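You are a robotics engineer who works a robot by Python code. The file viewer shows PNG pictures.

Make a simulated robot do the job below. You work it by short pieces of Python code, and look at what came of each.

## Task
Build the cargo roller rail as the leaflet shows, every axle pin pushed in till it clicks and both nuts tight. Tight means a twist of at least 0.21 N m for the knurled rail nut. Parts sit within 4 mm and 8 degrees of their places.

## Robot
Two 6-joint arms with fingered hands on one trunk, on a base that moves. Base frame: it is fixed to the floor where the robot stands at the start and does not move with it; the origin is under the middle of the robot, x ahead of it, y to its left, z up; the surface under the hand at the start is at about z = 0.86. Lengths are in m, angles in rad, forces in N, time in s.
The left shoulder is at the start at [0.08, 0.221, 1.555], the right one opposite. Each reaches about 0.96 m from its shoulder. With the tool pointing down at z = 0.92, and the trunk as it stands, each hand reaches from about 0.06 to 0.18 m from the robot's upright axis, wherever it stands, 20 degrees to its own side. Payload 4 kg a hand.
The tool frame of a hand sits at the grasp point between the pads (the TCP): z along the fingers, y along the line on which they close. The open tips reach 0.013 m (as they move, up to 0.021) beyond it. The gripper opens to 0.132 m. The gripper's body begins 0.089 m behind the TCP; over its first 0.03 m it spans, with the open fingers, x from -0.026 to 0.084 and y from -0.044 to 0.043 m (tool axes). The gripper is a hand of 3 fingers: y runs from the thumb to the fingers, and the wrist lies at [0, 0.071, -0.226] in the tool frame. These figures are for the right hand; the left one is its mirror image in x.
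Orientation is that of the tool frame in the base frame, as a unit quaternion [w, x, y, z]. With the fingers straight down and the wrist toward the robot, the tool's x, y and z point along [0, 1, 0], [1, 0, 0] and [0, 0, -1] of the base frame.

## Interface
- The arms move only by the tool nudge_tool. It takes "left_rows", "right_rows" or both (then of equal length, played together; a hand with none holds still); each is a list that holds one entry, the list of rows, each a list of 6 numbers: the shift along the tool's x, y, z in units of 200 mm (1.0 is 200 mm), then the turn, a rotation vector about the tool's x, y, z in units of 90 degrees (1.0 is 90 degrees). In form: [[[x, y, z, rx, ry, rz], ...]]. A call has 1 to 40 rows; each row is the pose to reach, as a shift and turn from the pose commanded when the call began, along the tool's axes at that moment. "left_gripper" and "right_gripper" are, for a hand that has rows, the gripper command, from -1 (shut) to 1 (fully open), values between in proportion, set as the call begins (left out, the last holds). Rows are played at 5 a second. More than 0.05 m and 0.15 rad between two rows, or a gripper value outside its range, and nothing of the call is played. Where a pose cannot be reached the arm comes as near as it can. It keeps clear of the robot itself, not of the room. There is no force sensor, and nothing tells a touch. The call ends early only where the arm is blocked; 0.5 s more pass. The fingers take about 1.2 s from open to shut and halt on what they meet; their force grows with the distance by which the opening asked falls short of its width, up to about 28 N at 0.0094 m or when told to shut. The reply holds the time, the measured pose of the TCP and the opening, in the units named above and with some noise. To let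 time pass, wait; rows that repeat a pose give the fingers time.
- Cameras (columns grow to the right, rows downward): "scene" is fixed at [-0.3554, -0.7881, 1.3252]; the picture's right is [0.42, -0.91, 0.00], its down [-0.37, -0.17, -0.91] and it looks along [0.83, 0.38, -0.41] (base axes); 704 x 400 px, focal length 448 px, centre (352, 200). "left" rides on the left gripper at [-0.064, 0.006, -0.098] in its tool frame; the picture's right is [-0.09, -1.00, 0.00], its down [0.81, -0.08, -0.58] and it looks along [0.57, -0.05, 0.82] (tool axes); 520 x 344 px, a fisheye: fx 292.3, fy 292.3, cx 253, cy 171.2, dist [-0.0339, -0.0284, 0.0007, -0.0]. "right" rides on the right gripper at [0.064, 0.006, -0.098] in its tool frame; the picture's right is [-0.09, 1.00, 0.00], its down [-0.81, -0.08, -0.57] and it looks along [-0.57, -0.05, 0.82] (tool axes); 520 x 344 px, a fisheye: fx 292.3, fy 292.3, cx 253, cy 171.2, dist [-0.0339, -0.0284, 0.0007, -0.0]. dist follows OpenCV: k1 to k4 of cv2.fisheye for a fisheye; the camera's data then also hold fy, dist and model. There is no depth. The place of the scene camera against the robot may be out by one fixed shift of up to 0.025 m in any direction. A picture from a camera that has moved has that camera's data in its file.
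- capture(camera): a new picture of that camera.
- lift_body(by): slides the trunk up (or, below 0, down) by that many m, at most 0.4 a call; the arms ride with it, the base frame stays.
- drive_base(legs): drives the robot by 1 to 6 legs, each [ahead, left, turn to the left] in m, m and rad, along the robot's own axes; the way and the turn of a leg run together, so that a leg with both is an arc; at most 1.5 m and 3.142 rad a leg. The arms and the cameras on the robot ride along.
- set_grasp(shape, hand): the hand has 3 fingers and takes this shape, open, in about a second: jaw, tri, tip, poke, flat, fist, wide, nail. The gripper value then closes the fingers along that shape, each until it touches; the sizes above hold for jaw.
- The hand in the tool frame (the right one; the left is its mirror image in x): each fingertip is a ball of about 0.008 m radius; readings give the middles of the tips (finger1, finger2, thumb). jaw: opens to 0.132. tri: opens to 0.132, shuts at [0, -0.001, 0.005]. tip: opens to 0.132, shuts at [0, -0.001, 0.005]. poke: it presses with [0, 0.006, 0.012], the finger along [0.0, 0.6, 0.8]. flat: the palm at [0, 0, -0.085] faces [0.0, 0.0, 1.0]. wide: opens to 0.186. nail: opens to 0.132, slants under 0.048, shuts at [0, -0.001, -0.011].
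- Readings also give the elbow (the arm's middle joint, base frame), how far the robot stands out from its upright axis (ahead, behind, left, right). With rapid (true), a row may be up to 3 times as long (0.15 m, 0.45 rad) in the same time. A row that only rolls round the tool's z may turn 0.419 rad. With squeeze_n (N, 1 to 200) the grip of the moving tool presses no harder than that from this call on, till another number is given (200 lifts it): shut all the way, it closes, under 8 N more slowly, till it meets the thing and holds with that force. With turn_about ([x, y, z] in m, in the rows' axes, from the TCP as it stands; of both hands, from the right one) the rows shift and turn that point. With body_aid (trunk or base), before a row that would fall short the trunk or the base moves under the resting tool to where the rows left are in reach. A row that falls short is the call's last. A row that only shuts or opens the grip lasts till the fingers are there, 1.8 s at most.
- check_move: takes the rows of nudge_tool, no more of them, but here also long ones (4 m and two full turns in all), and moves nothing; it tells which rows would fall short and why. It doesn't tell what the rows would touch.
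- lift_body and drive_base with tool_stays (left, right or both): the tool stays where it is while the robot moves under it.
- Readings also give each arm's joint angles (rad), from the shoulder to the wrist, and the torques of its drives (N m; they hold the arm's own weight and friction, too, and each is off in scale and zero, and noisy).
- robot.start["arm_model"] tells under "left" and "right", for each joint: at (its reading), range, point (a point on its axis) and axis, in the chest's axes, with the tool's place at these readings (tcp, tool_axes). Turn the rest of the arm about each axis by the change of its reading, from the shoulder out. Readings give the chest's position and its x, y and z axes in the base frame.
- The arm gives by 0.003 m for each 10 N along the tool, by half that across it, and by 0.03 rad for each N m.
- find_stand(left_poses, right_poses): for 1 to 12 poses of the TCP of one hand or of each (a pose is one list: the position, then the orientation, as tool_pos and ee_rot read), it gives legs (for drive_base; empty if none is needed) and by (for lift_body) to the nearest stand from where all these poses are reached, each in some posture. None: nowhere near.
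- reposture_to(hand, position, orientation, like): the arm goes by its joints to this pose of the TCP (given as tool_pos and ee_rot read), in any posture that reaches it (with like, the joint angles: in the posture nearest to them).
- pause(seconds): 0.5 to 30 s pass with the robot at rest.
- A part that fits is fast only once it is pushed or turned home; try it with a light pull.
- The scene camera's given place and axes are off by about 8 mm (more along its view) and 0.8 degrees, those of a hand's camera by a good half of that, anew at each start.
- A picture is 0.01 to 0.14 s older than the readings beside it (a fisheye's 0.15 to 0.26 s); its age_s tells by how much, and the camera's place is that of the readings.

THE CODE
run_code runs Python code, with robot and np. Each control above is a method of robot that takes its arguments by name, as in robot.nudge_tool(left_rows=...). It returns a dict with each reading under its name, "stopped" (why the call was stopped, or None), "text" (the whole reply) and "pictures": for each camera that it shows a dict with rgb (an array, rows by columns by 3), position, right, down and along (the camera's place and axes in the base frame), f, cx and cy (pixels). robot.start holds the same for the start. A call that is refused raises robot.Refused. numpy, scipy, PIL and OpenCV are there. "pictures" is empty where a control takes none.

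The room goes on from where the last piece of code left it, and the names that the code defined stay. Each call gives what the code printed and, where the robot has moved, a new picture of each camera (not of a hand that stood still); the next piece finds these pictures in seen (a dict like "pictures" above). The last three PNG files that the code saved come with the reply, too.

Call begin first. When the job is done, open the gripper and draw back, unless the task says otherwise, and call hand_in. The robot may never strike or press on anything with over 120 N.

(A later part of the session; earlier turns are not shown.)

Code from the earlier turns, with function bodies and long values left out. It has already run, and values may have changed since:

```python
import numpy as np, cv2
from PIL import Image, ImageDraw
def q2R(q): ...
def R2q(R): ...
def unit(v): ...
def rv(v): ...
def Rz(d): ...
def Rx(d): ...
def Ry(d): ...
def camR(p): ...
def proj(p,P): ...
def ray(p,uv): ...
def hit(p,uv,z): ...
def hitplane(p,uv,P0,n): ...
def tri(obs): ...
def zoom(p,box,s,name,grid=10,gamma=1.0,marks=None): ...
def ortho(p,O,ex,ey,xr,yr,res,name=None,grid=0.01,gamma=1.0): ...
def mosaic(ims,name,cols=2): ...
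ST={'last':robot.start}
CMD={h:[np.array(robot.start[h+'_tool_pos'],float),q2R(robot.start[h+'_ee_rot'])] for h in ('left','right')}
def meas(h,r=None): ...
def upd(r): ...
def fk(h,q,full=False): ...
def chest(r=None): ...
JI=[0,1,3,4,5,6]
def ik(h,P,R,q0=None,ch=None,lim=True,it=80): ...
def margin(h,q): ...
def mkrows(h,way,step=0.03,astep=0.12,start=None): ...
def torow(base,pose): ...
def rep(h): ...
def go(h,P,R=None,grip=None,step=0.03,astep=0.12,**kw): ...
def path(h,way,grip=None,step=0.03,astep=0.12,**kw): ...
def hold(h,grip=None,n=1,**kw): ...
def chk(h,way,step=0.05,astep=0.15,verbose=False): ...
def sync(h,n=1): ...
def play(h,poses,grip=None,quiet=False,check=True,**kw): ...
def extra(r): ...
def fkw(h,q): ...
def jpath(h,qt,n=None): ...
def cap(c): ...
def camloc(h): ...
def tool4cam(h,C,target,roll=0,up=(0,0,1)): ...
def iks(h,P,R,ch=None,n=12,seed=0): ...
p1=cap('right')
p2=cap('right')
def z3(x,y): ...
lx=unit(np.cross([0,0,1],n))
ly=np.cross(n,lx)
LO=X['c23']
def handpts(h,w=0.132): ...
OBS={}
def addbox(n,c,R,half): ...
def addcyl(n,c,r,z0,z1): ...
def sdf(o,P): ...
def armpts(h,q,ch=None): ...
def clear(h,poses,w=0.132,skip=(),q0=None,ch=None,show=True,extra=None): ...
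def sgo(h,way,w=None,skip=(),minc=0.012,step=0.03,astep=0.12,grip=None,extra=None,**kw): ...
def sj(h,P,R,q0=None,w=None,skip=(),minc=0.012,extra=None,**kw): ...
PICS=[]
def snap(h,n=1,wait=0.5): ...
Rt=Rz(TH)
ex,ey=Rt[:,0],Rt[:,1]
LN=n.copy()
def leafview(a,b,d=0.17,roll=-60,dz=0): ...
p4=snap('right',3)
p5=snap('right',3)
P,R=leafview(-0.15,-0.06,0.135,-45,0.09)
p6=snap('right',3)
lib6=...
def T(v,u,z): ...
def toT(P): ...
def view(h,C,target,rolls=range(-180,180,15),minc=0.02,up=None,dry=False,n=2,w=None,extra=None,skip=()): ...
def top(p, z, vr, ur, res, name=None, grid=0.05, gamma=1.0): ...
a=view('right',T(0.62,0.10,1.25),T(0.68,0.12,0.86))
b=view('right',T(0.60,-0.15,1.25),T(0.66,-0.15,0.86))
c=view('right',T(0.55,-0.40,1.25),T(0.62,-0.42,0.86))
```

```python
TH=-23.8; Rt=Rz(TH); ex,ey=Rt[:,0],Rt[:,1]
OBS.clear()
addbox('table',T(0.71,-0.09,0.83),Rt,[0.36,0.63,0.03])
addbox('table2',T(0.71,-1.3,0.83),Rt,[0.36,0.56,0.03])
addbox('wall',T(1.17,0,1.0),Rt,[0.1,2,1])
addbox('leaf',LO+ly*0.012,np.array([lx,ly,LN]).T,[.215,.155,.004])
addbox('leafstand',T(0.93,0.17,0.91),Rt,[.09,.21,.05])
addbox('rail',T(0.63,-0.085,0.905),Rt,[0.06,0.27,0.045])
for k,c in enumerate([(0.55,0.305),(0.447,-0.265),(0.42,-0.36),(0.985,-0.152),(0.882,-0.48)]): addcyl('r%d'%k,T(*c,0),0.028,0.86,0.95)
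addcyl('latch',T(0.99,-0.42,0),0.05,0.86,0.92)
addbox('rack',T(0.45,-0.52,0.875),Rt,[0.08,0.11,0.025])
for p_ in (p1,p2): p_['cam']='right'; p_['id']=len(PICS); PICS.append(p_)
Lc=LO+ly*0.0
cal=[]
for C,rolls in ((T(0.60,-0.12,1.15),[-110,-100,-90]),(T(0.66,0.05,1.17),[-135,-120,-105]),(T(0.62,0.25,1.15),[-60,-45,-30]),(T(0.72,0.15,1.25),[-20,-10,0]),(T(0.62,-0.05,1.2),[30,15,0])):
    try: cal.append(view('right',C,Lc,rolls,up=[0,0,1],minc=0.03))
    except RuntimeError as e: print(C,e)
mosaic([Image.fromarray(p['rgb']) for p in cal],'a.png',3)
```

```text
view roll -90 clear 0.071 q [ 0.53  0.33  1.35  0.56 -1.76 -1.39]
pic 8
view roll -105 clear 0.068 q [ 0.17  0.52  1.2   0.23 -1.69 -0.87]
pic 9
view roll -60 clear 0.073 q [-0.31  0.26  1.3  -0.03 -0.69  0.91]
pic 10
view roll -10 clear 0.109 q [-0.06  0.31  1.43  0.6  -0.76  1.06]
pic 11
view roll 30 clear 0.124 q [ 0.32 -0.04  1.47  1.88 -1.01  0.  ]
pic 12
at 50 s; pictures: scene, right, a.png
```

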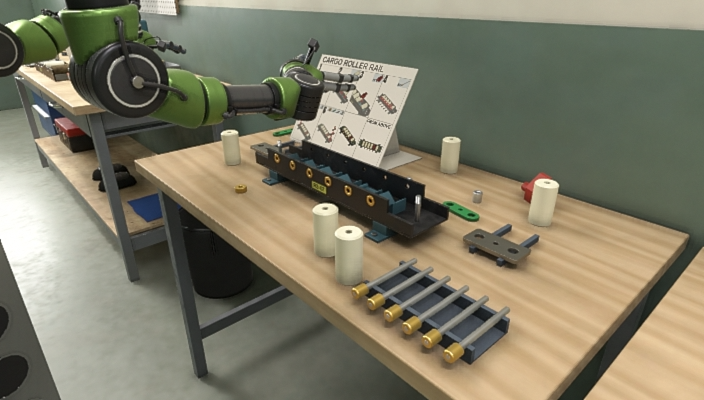

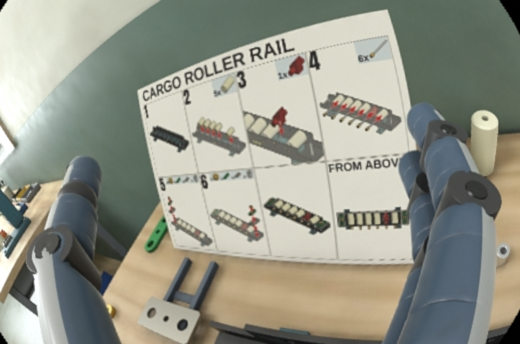

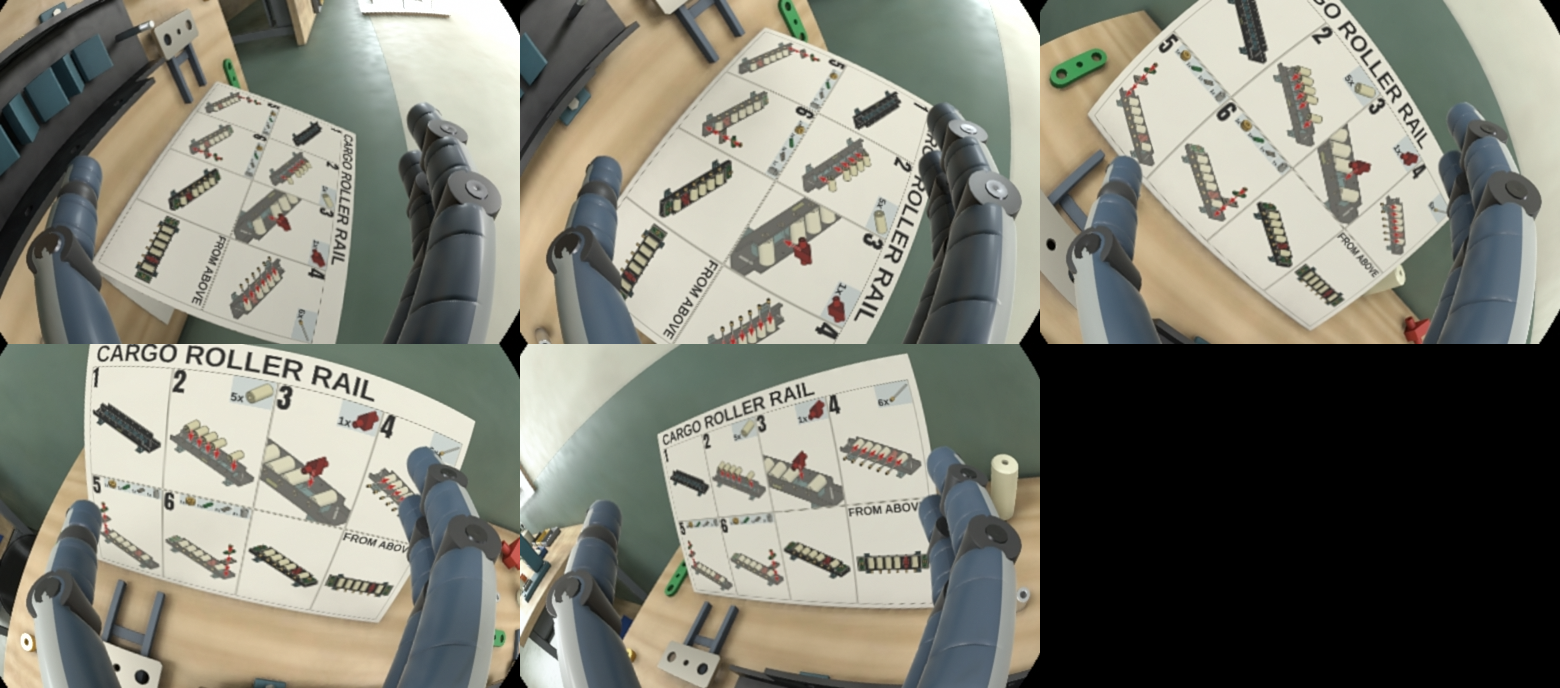

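```python
def jgo(h,q,minc=0.02,w=None,extra=None,skip=(),**kw):
    ps=jpath(h,q); c,_=clear(h,ps,ST['last'][h+'_grip_width'] if w is None else w,skip,extra=extra)
    if c<minc: raise RuntimeError('too close')
    return play(h,ps,**kw)
jgo('right',[0.9,-0.25,2.15,0.6,-1.2,1.3])
call=[]
for C,rolls in ((T(0.58,0.42,1.15),[110,100,90]),(T(0.66,0.30,1.17),[135,120,105]),(T(0.68,0.28,1.08),[60,45,30]),(T(0.62,0.10,1.15),[60,45,30]),(T(0.72,0.18,1.25),[20,10,0]),(T(0.62,0.38,1.2),[-30,-15,0]),(T(0.70,0.22,1.10),[30,20,10])):
    try: call.append(view('left',C,Lc,rolls,up=[0,0,1],minc=0.03))
    except RuntimeError as e: print(C,e)
mosaic([Image.fromarray(p['rgb']) for p in call],'a.png',3)
```

```text
clear right [('rail', (0.131, 7, 8)), ('r1', (0.161, 0, 32)), ('leaf', (0.171, 0, 8)), ('leafstand', (0.176, 0, 8))] n 14 ikerr 0.0000 margin 0.44 q [ 0.88 -0.24  2.12  0.59 -1.18  1.31]
right t54 P [ 0.3886 -0.5457  1.1176] err mm [-2.2  0.5  0.6] deg [ 0.  -0.3 -0. ] w 0.132 q [ 0.9  -0.25  2.14  0.61 -1.18  1.29]
[0.7002 0.1502 1.15  ] no view
[0.7249 0.0081 1.17  ] no view
[ 0.7352 -0.0182  1.08  ] no view
view roll 60 clear 0.06 q [-0.44  0.51  0.9   0.77 -0.92 -0.26]
pic 13
view roll 0 clear 0.085 q [-0.36  0.72  0.74  1.18 -0.98  0.35]
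pic 14
[0.7206 0.0975 1.2   ] no view
[ 0.7293 -0.0812  1.1   ] no view
at 61 s; pictures: scene, right, left, a.png
```

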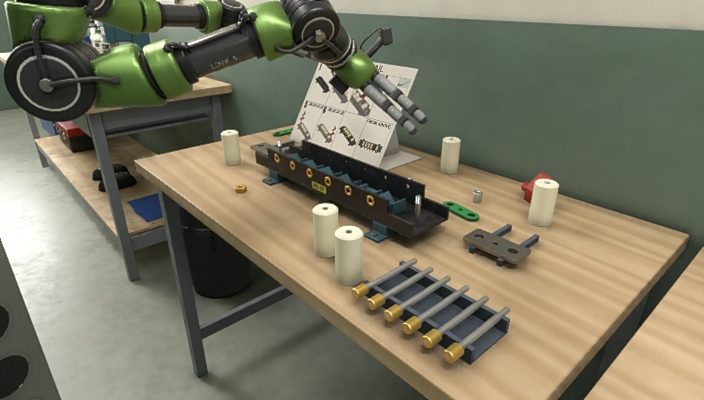

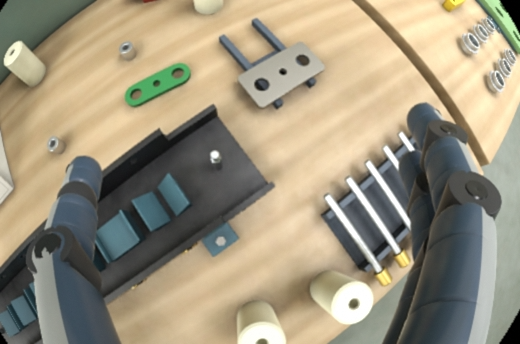

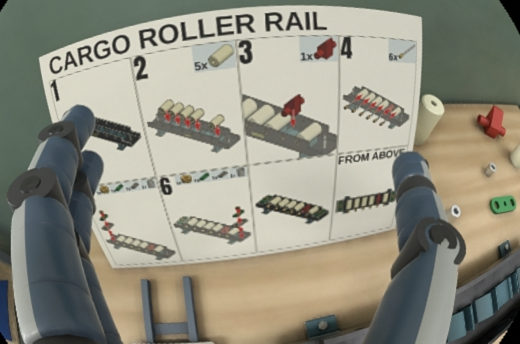

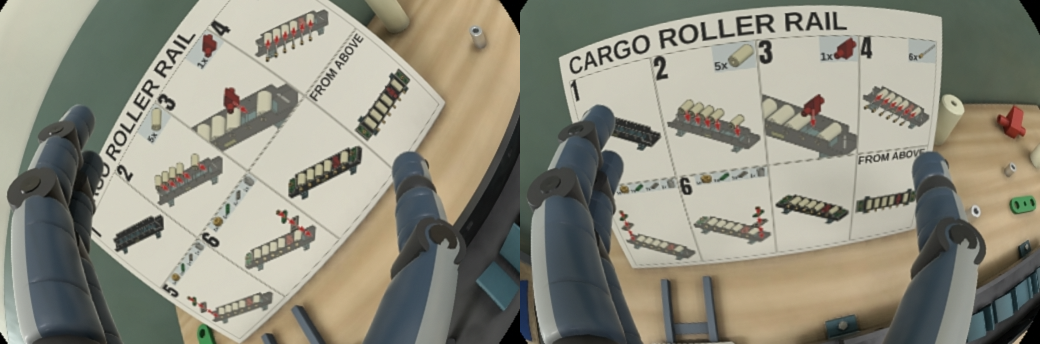

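```python
for C,rolls in ((T(0.62,0.38,1.2),[-30,-15,0]),(T(0.66,0.30,1.10),[30,20,10]),(T(0.60,0.32,1.10),[60,45,75]),(T(0.56,0.40,1.15),[100,90,80]),(T(0.62,0.25,1.17),[120,105,90])):
    try: call.append(view('left',C,Lc,rolls,up=[0,0,1],minc=0.03))
    except RuntimeError as e: print(C,e)
mosaic([Image.fromarray(p['rgb']) for p in call],'a.png',3)
```

```text
[0.7206 0.0975 1.2   ] no view
[0.7249 0.0081 1.1   ] no view
[0.6781 0.0507 1.1   ] no view
[0.6738 0.14   1.15  ] no view
[ 0.6682 -0.0215  1.17  ] no view
at 61 s; pictures: a.png
```

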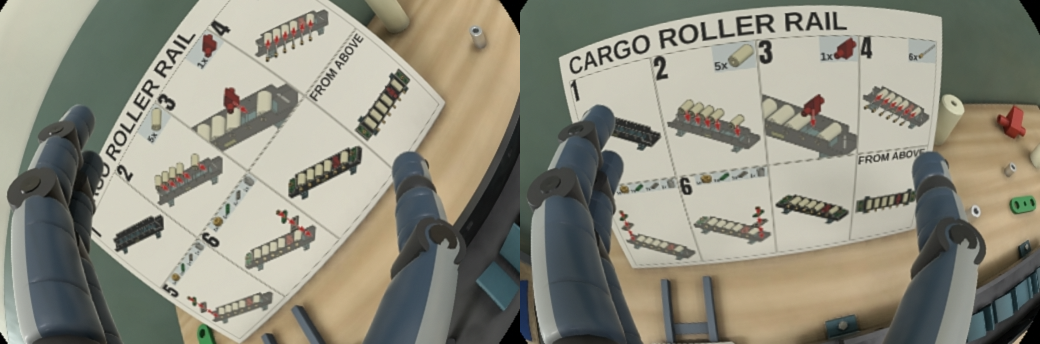

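```python
lib7=r'''
from scipy.optimize import least_squares
CAL={'left':np.zeros(6),'right':np.zeros(6),'scene':np.zeros(6)}
def corr(p,c=None):
    if p.get('corr'): p=p['raw']
    c=CAL[p['cam']] if c is None else c
    R=camR(p); q=dict(p); q['position']=np.array(p['position'])+R@c[:3]; R2=R@rv(c[3:6])
    q['right'],q['down'],q['along']=R2.T; q['corr']=True; q['raw']=p
    return q
def rect(p,O,ex_,ey_,xr,yr,res):
    a=np.arange(xr[0],xr[1],res); b=np.arange(yr[0],yr[1],res); A,B=np.meshgrid(a,b)
    P=np.array(O)+A.reshape(-1,1)*ex_+B.reshape(-1,1)*ey_; uv=proj(p,P).astype(np.float32)
    g=cv2.cvtColor(p['rgb'],cv2.COLOR_RGB2GRAY).astype(np.float32)
    return cv2.remap(g,uv[:,0].reshape(A.shape),uv[:,1].reshape(A.shape),cv2.INTER_CUBIC)
def fingermask(cam):
    m=np.zeros((344,520),np.uint8)
    if cam=='right': polys=[[(60,150),(108,150),(105,270),(125,344),(0,344),(0,230)],[(400,95),(450,95),(520,170),(520,344),(375,344),(398,240),(392,150)]]
    else: polys=[[(388,145),(435,145),(520,220),(520,344),(358,344),(385,260)],[(55,98),(102,98),(110,160),(105,240),(128,344),(0,344),(0,170)]]
    for q in polys: cv2.fillPoly(m,[np.array(q,np.int32)],1)
    m[:3]=1;m[-3:]=1;m[:,:15]=1;m[:,-15:]=1
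    return m
def subpix(r):
    j,i=np.unravel_index(r.argmax(),r.shape)
    if i==0 or j==0 or i==r.shape[1]-1 or j==r.shape[0]-1: return None
    dx=(r[j,i-1]-r[j,i+1])/(2*(r[j,i-1]-2*r[j,i]+r[j,i+1])); dy=(r[j-1,i]-r[j+1,i])/(2*(r[j-1,i]-2*r[j,i]+r[j+1,i]))
    return i+dx,j+dy,r[j,i]
def match(pr,p,X,e1,e2,half=0.014,srch=0.014,res=0.0005,thr=0.88):
    for pp in (pr,p):
        m=fingermask(pp['cam']) if pp['cam']!='scene' else np.zeros((400,704))
        uv=proj(pp,[X+a*e1*half*1.2+b*e2*half*1.2 for a in(-1,0,1) for b in(-1,0,1)]).round().astype(int)
        if (uv<0).any() or (uv[:,0]>=m.shape[1]).any() or (uv[:,1]>=m.shape[0]).any() or m[uv[:,1],uv[:,0]].any(): return None
    n=round(half/res); ns=round(srch/res)
    t=rect(pr,X,e1,e2,(-n*res,(n+.5)*res),(-n*res,(n+.5)*res),res)
    s=rect(p,X,e1,e2,(-(n+ns)*res,(n+ns+.5)*res),(-(n+ns)*res,(n+ns+.5)*res),res)
    t=cv2.GaussianBlur(t,(0,0),1.2); s=cv2.GaussianBlur(s,(0,0),1.2)
    r=subpix(cv2.matchTemplate(s,t,cv2.TM_CCOEFF_NORMED))
    if r is None or r[2]<thr: return None
    return proj(p,X+e1*(r[0]-ns)*res+e2*(r[1]-ns)*res)[0]
'''
open('lib7.py','w').write(lib7); exec(lib7)
ref=PICS[14]
g=rect(ref,LO,lx,ly,(-.2,.2),(-.125,.16),0.0005)
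cs=cv2.goodFeaturesToTrack(cv2.GaussianBlur(g,(0,0),2),90,0.03,36,blockSize=21)[:,0]
FX=[LO+lx*(-.2+c[0]*.0005)+ly*(-.125+c[1]*.0005) for c in cs]
ids=[0,1,2,3,4,6,7,8,9,10,11,12,13,14]
def gather(FX,ids):
    obs=[]
    for k,Xk in enumerate(FX):
        for i in ids:
            uv=match(corr(ref),corr(PICS[i]),Xk,lx,ly)
            if uv is not None: obs.append((k,i,uv))
    return obs
obs=gather(FX,ids); print(len(FX),len(obs),{i:sum(o[1]==i for o in obs) for i in ids})
def BA(obs,FX,perview=False):
    ks=sorted({o[0] for o in obs if sum(q[0]==o[0] for q in obs)>=3}); ki={k:j for j,k in enumerate(ks)}
    by={}
    for k,i,uv in obs:
        if k in ki: by.setdefault(i,[]).append((ki[k],uv))
    by={i:(np.array([a for a,b in v]),np.array([b for a,b in v])) for i,v in by.items()}
    def res(x,det=False):
        C={'right':x[:6],'left':x[6:12]}; Xs=x[12:].reshape(-1,3); out={}
        for i,(j,uv) in by.items(): out[i]=proj(corr(PICS[i],C[PICS[i]['cam']]),Xs[j])-uv
        if det: return out
        return np.r_[np.concatenate([v.ravel() for v in out.values()]),x[:12]/np.tile([.005]*3+[.01]*3,2)*.3]
    x0=np.r_[CAL['right'],CAL['left'],np.array([FX[k] for k in ks]).ravel()]
    s=least_squares(res,x0,loss='soft_l1',f_scale=0.5,x_scale=0.001,max_nfev=40)
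    for i,v in res(s.x,True).items(): print(i,len(v),v.mean(0).round(2),v.std(0).round(2))
    return s.x[:6],s.x[6:12],{k:s.x[12+3*j:15+3*j] for k,j in ki.items()}
cr,cl,XX=BA(obs,FX); print(cr,cl)
```

```text
87 625 {0: 29, 1: 21, 2: 22, 3: 22, 4: 17, 6: 60, 7: 65, 8: 6, 9: 55, 10: 61, 11: 58, 12: 73, 13: 63, 14: 73}
6 60 [-0.06 -0.08] [0.13 0.16]
12 72 [-0.2   0.17] [0.3  0.12]
14 72 [-0.19  0.51] [0.15 0.27]
7 65 [-0.15 -0.01] [0.13 0.22]
10 61 [ 0.16 -0.34] [0.14 0.13]
13 63 [ 0.21 -0.6 ] [0.18 0.21]
0 29 [-0.02  0.91] [0.31 2.41]
9 55 [0.19 0.23] [1.09 0.61]
11 58 [ 0.08 -0.28] [0.14 0.13]
2 22 [0.03 0.23] [0.26 0.18]
1 21 [-0.76 -0.25] [0.47 0.19]
3 22 [0.06 0.39] [0.13 0.21]
4 17 [ 0.62 -0.26] [0.27 0.11]
8 6 [-7.7   4.82] [3.42 2.15]
[ 0.0002 -0.0014  0.0083  0.0001  0.0105  0.0059] [0.004  0.0031 0.0044 0.0136 0.0005 0.0053]
at 61 s; pictures: none, as the robot has not moved
```

```python
CAL['right'],CAL['left']=cr,cl
A=np.array(list(XX.values())); c=A.mean(0); n=np.linalg.svd(A-c)[2][2]; n*=np.sign(n[2]); print(n,np.std((A-c)@n))
LN=n; lx=unit(np.cross([0,0,1],n)); ly=np.cross(n,lx); LO=LO-n*np.dot(LO-c,n); print(np.degrees(np.arctan2(lx[0],-lx[1])))
FX=[x-n*np.dot(x-c,n) for x in A]
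def gather(FX,ids):
    obs=[]
    for k,Xk in enumerate(FX):
        for i in ids:
            uv=match(corr(ref),corr(PICS[i]),Xk,lx,ly,srch=0.005,thr=0.85)
            if uv is not None: obs.append((k,i,uv))
    return obs
obs=gather(FX,ids); cr,cl,XX=BA(obs,FX); print(cr,cl); CAL['right'],CAL['left']=cr,cl
def tipsW(p):
    r=p['r']; h=p['cam']; P,R=meas(h,r); return np.array(r[h+'_fingertips'])@R.T+P
def circ(p,c,rad):
    d=unit(c-p['position']); a=unit(np.cross(d,[.3,.5,1])); b=np.cross(d,a)
    return proj(p,[c+rad*(a*np.cos(t)+b*np.sin(t)) for t in np.linspace(0,6.28,24)])
ims=[]
for i in (12,14):
    p=corr(PICS[i]); mk=np.concatenate([circ(p,t,.008) for t in tipsW(p)])
    ims+= [zoom(p,(40,85,140,215),5,None,marks=mk),zoom(p,(370,85,470,215),5,None,marks=mk)]
mosaic(ims,'a.png',4)
```

```text
[-0.7853  0.3658  0.4994] 0.0004350196729314943
-24.973595081541525
6 57 [ 0.05 -0.05] [0.15 0.12]
12 71 [-0.11  0.24] [0.11 0.12]
14 72 [-0.19  0.43] [0.1  0.24]
7 65 [-0.04  0.05] [0.12 0.09]
8 70 [-0.53 -0.15] [0.12 0.15]
10 62 [ 0.24 -0.36] [0.11 0.1 ]
0 26 [-0.05  0.32] [0.32 0.22]
13 63 [ 0.22 -0.48] [0.1  0.14]
9 53 [0.64 0.38] [0.16 0.1 ]
11 57 [ 0.03 -0.29] [0.14 0.17]
2 20 [-0.12  0.18] [0.2 0.1]
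1 20 [-0.91 -0.33] [0.49 0.22]
3 22 [0.09 0.37] [0.1  0.14]
4 17 [ 0.67 -0.16] [0.21 0.08]
[ 0.0005 -0.0016  0.0085  0.0005  0.0092  0.0059] [0.004  0.0025 0.0043 0.0124 0.     0.0047]
at 61 s; pictures: a.png
```

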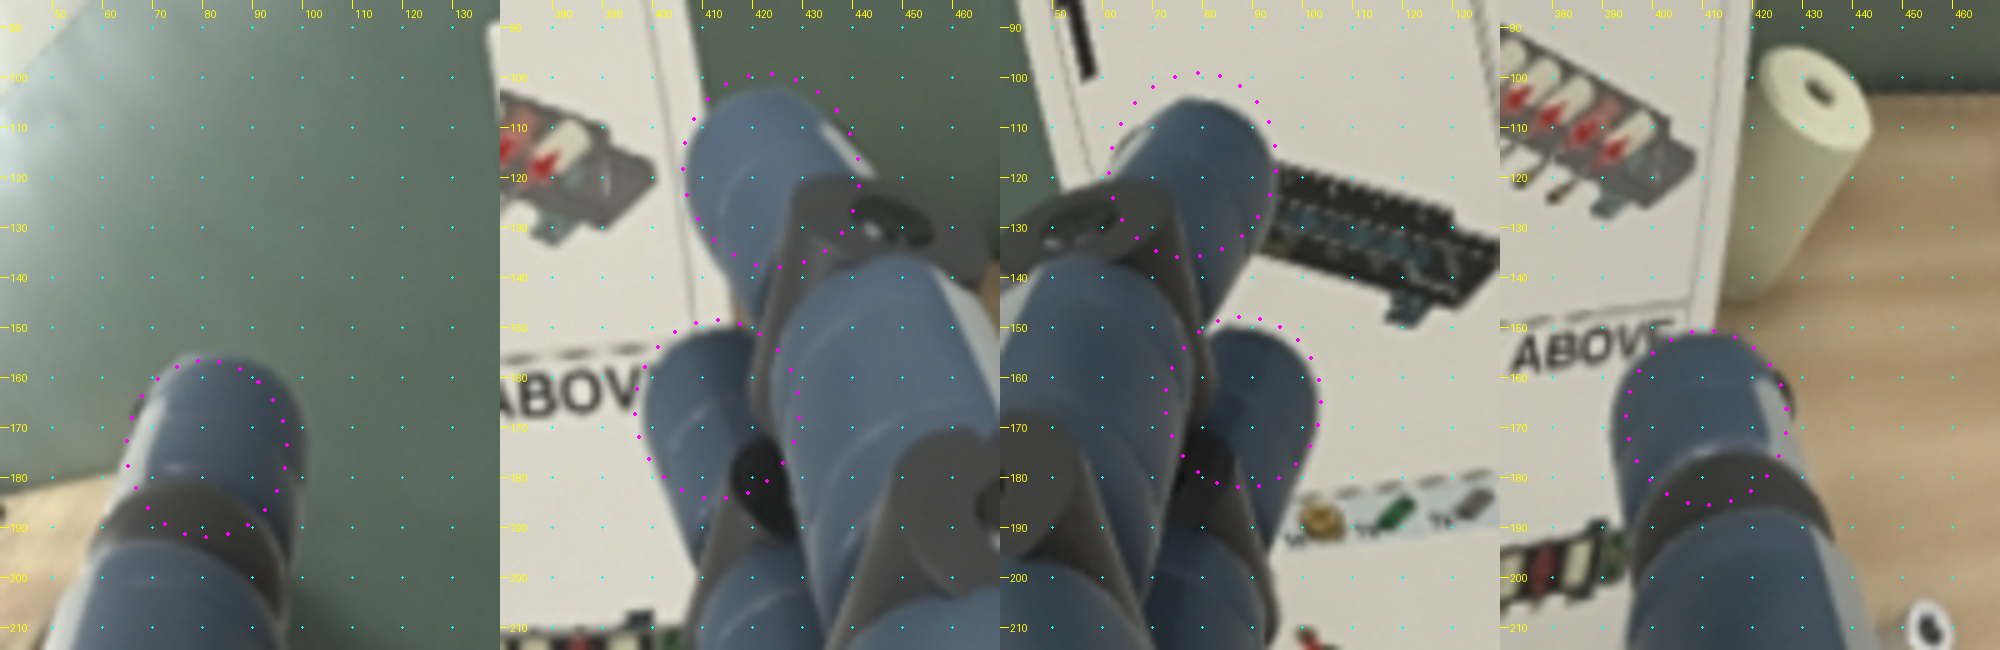

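```python
jgo('left',[0.35,-0.2,2.1,-0.3,-1.2,-1.0])
rv_=[]
for C,tg in ((T(0.60,-0.28,1.12),T(0.63,-0.27,0.90)),(T(0.60,-0.10,1.12),T(0.63,-0.10,0.90)),(T(0.60,0.10,1.12),T(0.63,0.10,0.90)),(T(0.42,0.06,1.07),T(0.60,0.06,0.91)),(T(0.42,-0.12,1.10),T(0.60,-0.2,0.91))):
    try: rv_.append(view('right',C,tg,minc=0.025,n=3))
    except RuntimeError as e: print(C,e)
mosaic([zoom(p,(0,0,520,344),1.5,None,grid=0,gamma=.7) for p in rv_],'a.png',2)
```

```text
clear left [('r0', (0.133, 9, 16)), ('leaf', (0.144, 0, 0)), ('rail', (0.149, 4, 16)), ('leafstand', (0.164, 3, 16))] n 20 ikerr 0.0000 margin 0.50 q [ 0.34 -0.18  2.07 -0.31 -1.19 -0.98]
left t66 P [0.5413 0.3686 1.1315] err mm [-3.5  1.   0.5] deg [-0.3 -0.  -0. ] w 0.132 q [ 0.35 -0.2   2.09 -0.29 -1.18 -0.99]
view roll 30 clear 0.029 q [ 0.78 -0.17  1.75  0.84 -0.98  1.14]
pic 15
view roll 0 clear 0.032 q [ 0.41 -0.18  1.76  0.81 -1.07  1.  ]
pic 16
view roll -30 clear 0.03 q [ 0.02  0.03  1.56  0.78 -1.19  0.91]
pic 17
view roll -30 clear 0.03 q [-0.19 -0.4   1.6   1.29 -0.35 -0.13]
pic 18
view roll 15 clear 0.046 q [ 0.38 -0.61  1.77  1.68 -0.4  -0.39]
NOTE ["right hand out of reach, approached as far as the arm can: row 6 (row 6: the arm would meet the robot's body; short by 0.036 m and 0.105 rad)"]
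STOPPED None
right t78 P [ 0.4213 -0.315   1.0161] err mm [24.4 27.4 -6.3] deg [-0.8  1.1  6.1] w 0.132 q [ 0.29 -0.58  1.74  1.61 -0.41 -0.34]
[ 0.3359 -0.2793  1.1   ] stopped
at 78 s; pictures: scene, right, left, a.png
```

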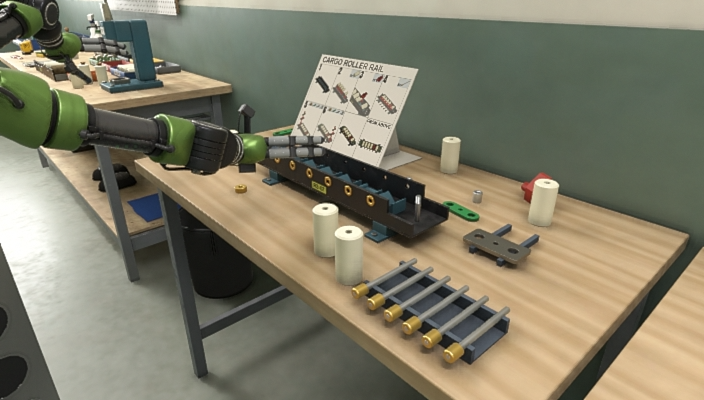

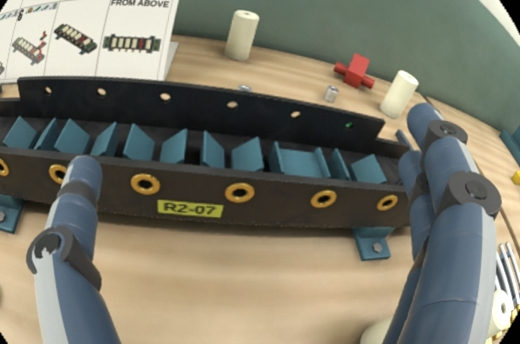

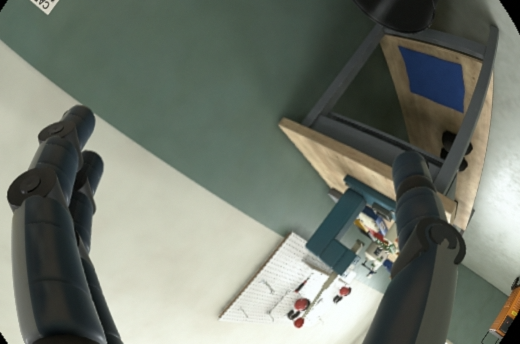

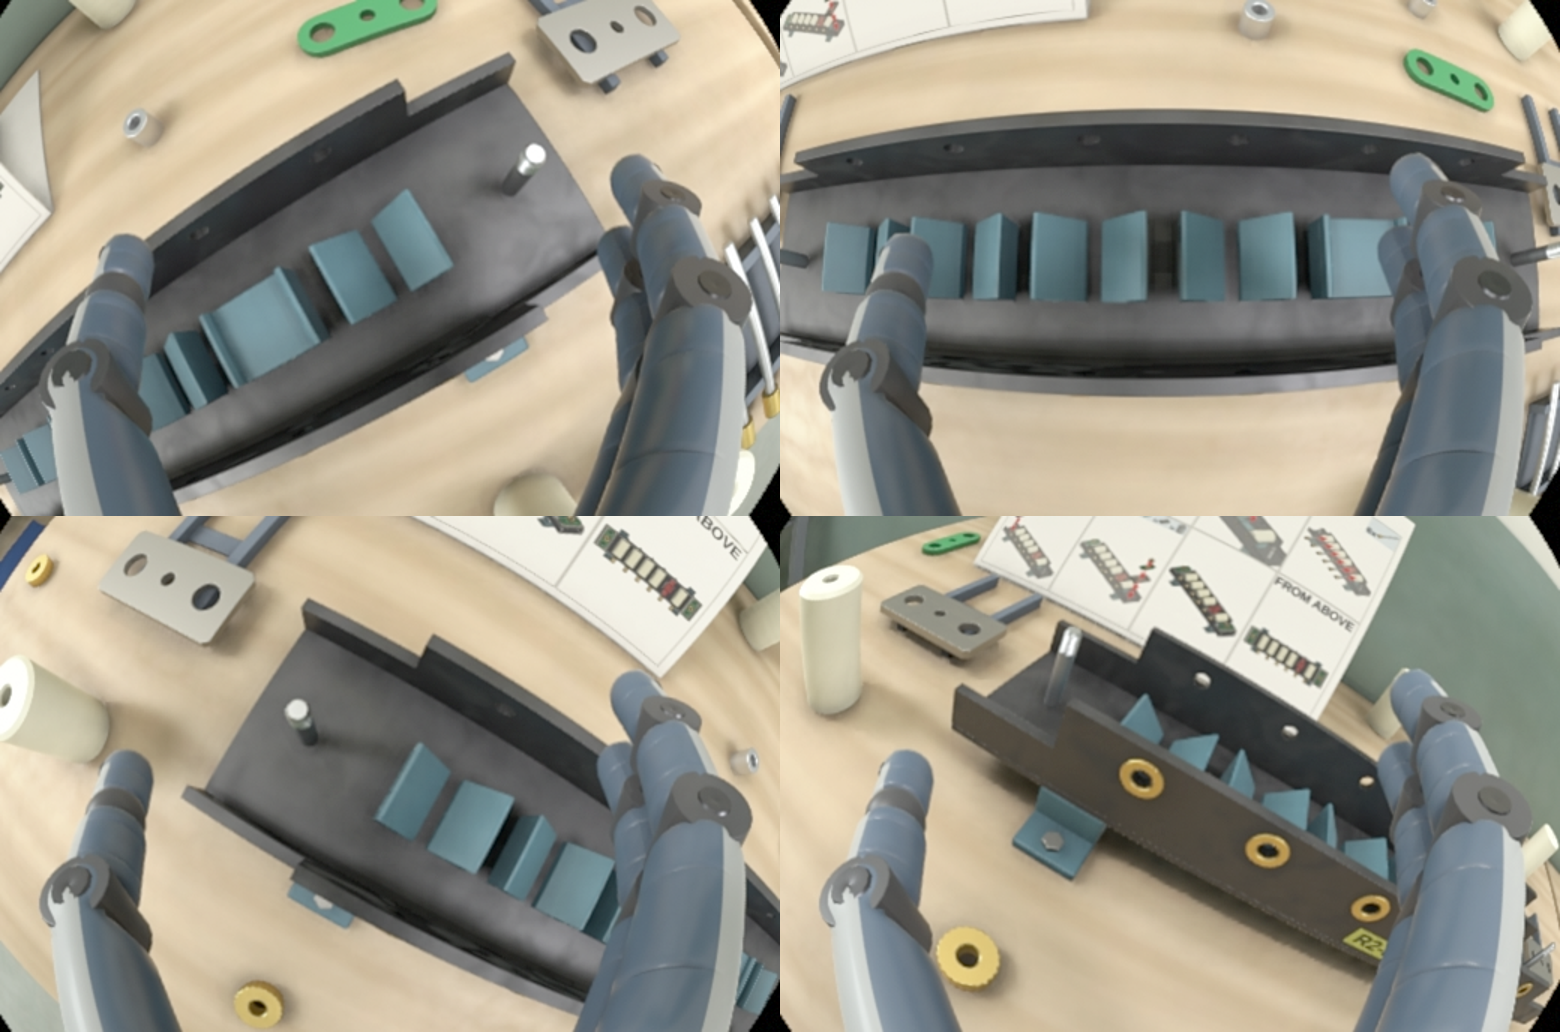

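```python
p19=snap('right',3); print(p19['id'])
r=robot.check_move(right_rows=[[torow(CMD['right'],(CMD['right'][0]+[0,0,.03],CMD['right'][1]))]]); print(r.keys(), r['text'])
def blobs(p,kind,minA=25):
    im=p['rgb'].astype(float); r,g,b=im[...,0],im[...,1],im[...,2]
    if kind=='gold': m=((r-b)/(r+b+1)>0.36)&(r>90)&(g/r>0.62)&(g/r<0.93)
    m=m.astype(np.uint8)
    cs,_=cv2.findContours(m,cv2.RETR_EXTERNAL,cv2.CHAIN_APPROX_NONE); out=[]
    for c in cs:
        if cv2.contourArea(c)>minA and len(c)>5:
            e=cv2.fitEllipse(c); out.append((np.round(e[0],1),np.round(e[1],1)))
    return out
for i in (18,19): print(i,blobs(PICS[i],'gold'))
zoom(PICS[18],(0,0,520,344),3,'a.png',grid=20,gamma=.7); zoom(PICS[19],(0,0,520,344),3,'b.png',grid=20,gamma=.7)
```

```text
19
dict_keys(['stopped', 'text', 'right hand would fall short', 'right fingertips at the last pose, as now bent (base frame)', 'pictures']) right hand would fall short: row 1 (row 1: the arm would meet the robot's body; short by 0.028 m and 0.0 rad; no clear posture reaches the last pose from here; it does with the base -0.071 m ahead and 0.071 to the left; it does with the tool turned by [-0.14, -0.192, -0.105] rad about the base axes; with body_aid the robot looks for a place from which the rows are in reach)
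right fingertips at the last pose, as now bent (base frame): [[0.396, -0.377, 1.079], [0.389, -0.382, 1.057], [0.459, -0.256, 1.019]]
code23:6: RuntimeWarning: divide by zero encountered in divide
  if kind=='gold': m=((r-b)/(r+b+1)>0.36)&(r>90)&(g/r>0.62)&(g/r<0.93)
code23:6: RuntimeWarning: invalid value encountered in divide
  if kind=='gold': m=((r-b)/(r+b+1)>0.36)&(r>90)&(g/r>0.62)&(g/r<0.93)
18 [(array([125.3, 295.4]), array([36.7, 41.8])), (array([393.2, 261.3]), array([15.7, 25.3])), (array([324.6, 223. ]), array([20. , 29.2])), (array([240.7, 175.3]), array([21.9, 30.1]))]
19 [(array([387. , 203.1]), array([11.5, 21. ])), (array([323.6, 199.2]), array([14.9, 25.2])), (array([239.8, 192.9]), array([18.3, 28.9])), (array([145.3, 184.4]), array([19.2, 28.4])), (array([516.1, 178.1]), array([ 7.5, 12.8])), (array([ 57.4, 173.6]), array([14.8, 16.9])), (array([  2.7, 168.4]), array([ 9. , 14.8]))]
at 78 s; pictures: scene, a.png, b.png
```

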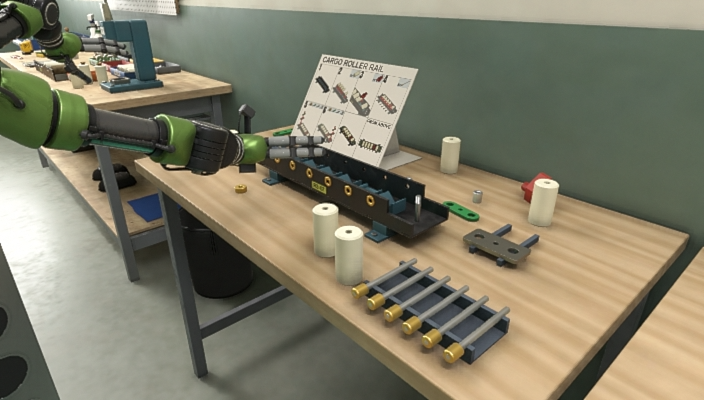

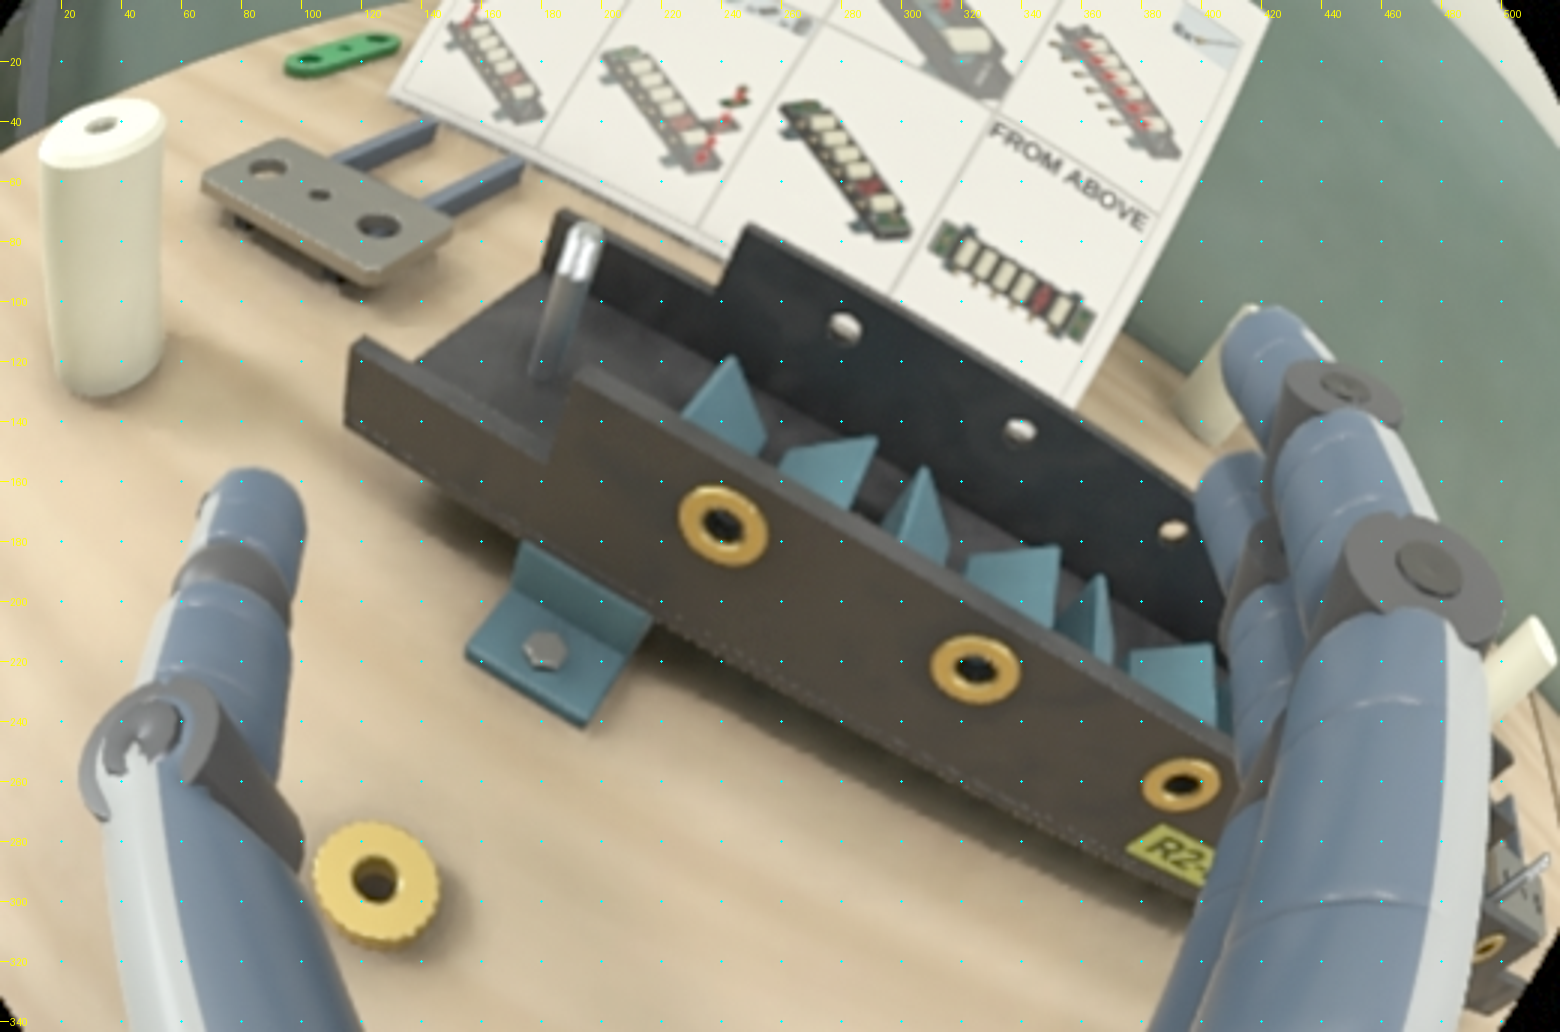

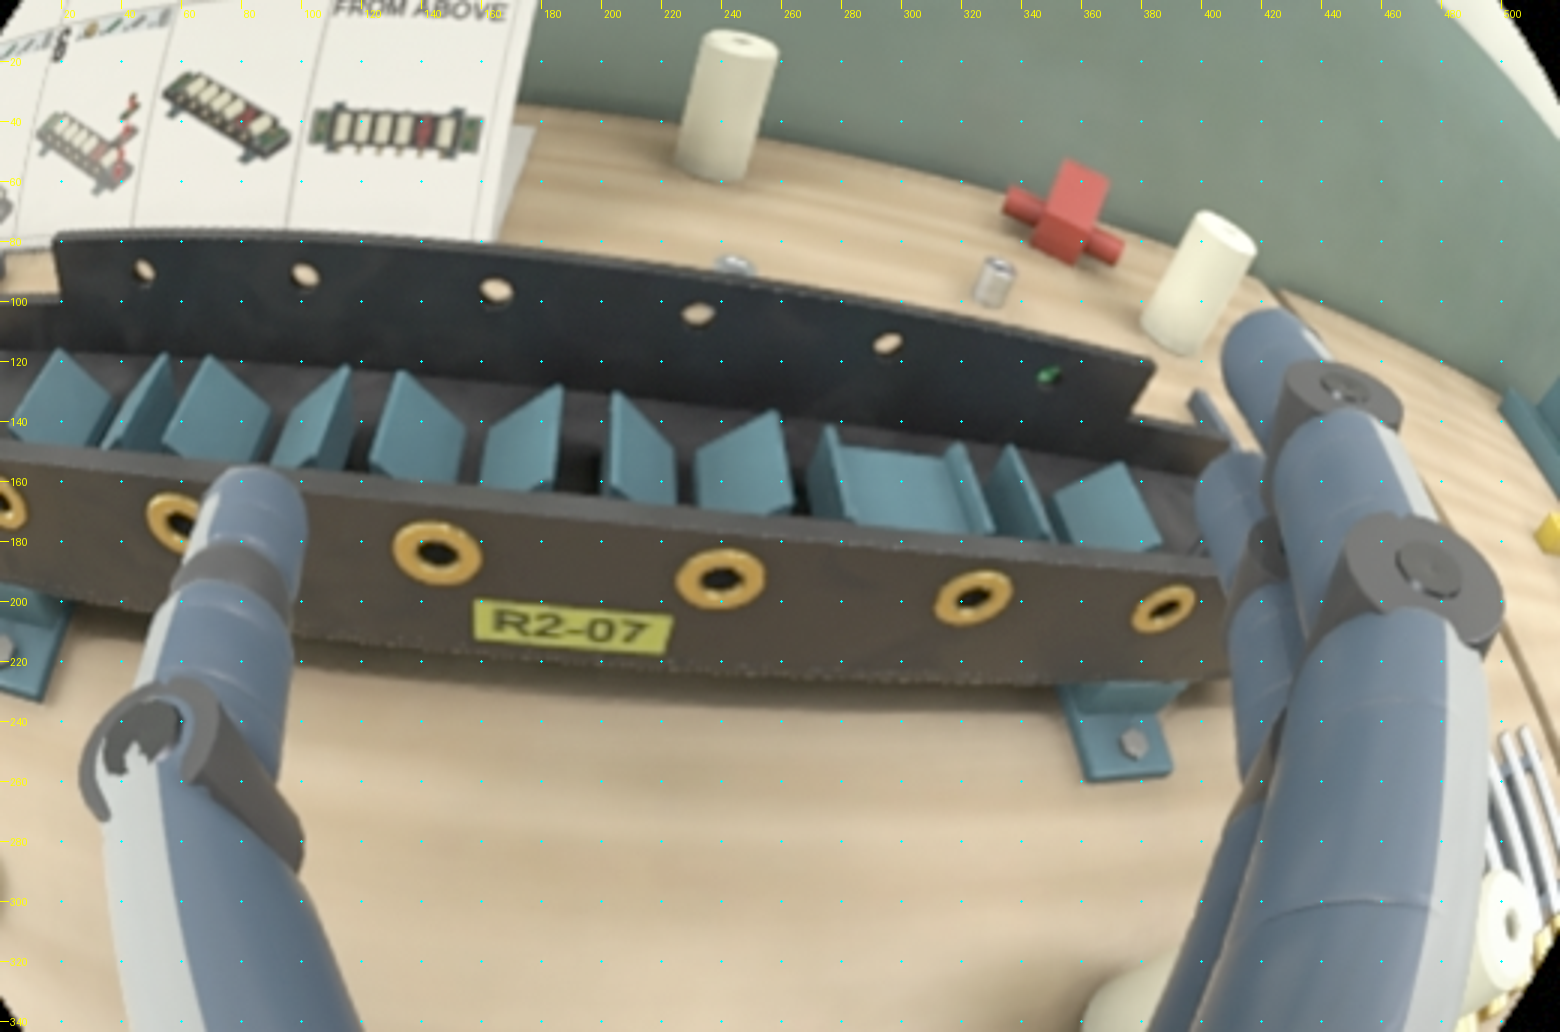

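```python
def Pc(i): return corr(PICS[i])
def z15(x,y): return ((x%780)/1.5-.5,(y%516)/1.5-.5)
def show(n,obs):
    X,e=tri([(Pc(i),uv) for i,uv in obs]); print(n,toT(X),[tuple(v) for v in np.array(e).tolist()]); return X
B3=show('b3',[(18,(393.2,261.3)),(19,(145.3,184.4))])
H1=show('h1',[(18,z3(845,328)),(19,z3(144,271))])
H2=show('h2',[(18,z3(1020,432)),(19,z3(305,275))])
show('backwallTL',[(18,z3(748,225)),(19,z3(54,237)),(17,z15(431,636))])
show('backwallTR',[(19,z3(1156,362)),(15,z15(401,79))])
show('studL',[(18,z3(587,230)),(17,z15(299,712))])
show('studLbase',[(18,z3(543,372)),(17,z15(310,737))])
show('lowwallFL',[(18,z3(349,345)),(17,z15(183,797))])
show('lowwallBL',[(18,z3(563,210)),(17,z15(306,599))])
show('nut',[(18,z3(376,880)),(17,z15(258,1008))])
show('plateL',[(18,z3(320,195)),(17,z15(168,579))])
show('plateL a',[(18,z3(267,168)),(17,z15(135,563))])
show('plateL b',[(18,z3(378,226)),(17,z15(205,597))])
show('V1 tip',[(18,z3(733,355)),(19,z3(59,348)),(17,z15(419,743))])
show('V1 tip2',[(18,z3(876,437)),(19,z3(165,353)),(17,z15(513,794))])
show('bolt',[(18,z3(545,650)),(17,z15(322,901))])
```

```text
b3 [ 0.5707 -0.0702  0.9315] [(-0.5, 1.3), (-0.1, -1.6)]
h1 [0.6858 0.0663 0.9305] [(-0.4, 1.2), (-0.1, -1.2)]
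h2 [ 0.6847 -0.0024  0.9312] [(-0.4, 1.0), (-0.0, -1.0)]
backwallTL [0.6863 0.1103 0.9464] [(-0.2, 1.5), (0.3, -1.6), (-1.3, 0.2)]
backwallTR [ 0.6862 -0.3217  0.9459] [(-0.5, -0.5), (1.3, 0.4)]
studL [0.629  0.1401 0.9507] [(1.4, 0.7), (-2.2, -0.6)]
studLbase [0.63   0.1404 0.8974] [(1.1, 0.5), (-1.5, -0.4)]
lowwallFL [0.5727 0.175  0.9207] [(1.2, 0.8), (-1.7, -0.4)]
lowwallBL [0.6868 0.1752 0.9202] [(0.2, 0.1), (-0.4, -0.1)]
nut [0.4776 0.0944 0.8738] [(0.9, 0.4), (-0.7, -0.2)]
plateL [0.6767 0.2847 0.8825] [(0.3, 0.3), (-0.5, -0.1)]
plateL a [0.6783 0.3231 0.8814] [(0.1, 0.1), (-0.2, -0.1)]
plateL b [0.676  0.249  0.8827] [(0.3, 0.2), (-0.5, -0.1)]
V1 tip [0.65   0.0908 0.9218] [(0.1, 2.0), (-0.9, -0.9), (0.7, -0.9)]
V1 tip2 [0.6509 0.0407 0.9213] [(-0.1, 1.6), (-0.1, -1.4), (-0.5, -0.2)]
bolt [0.5574 0.0925 0.8745] [(0.1, 0.1), (-0.1, -0.0)]
at 78 s; pictures: none, as the robot has not moved
```

```python
ims=[ortho(Pc(i),T(0.571,0,0),-ey,[0,0,1],(-.2,.4),(.85,.97),0.00035,None,grid=0.02,gamma=.7) for i in (18,19)]
ims+=[ortho(Pc(i),T(0.685,0,0),-ey,[0,0,1],(-.2,.4),(.87,.97),0.00035,None,grid=0.02,gamma=.6) for i in (18,19)]
mosaic(ims,'a.png',1)
ims=[top(Pc(i),0.9465,(0.55,0.71),(-.4,.2),0.00035,None,0.02,gamma=.7) for i in (15,16,17)]
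mosaic(ims,'b.png',1)
```

```text
at 78 s; pictures: a.png, b.png
```

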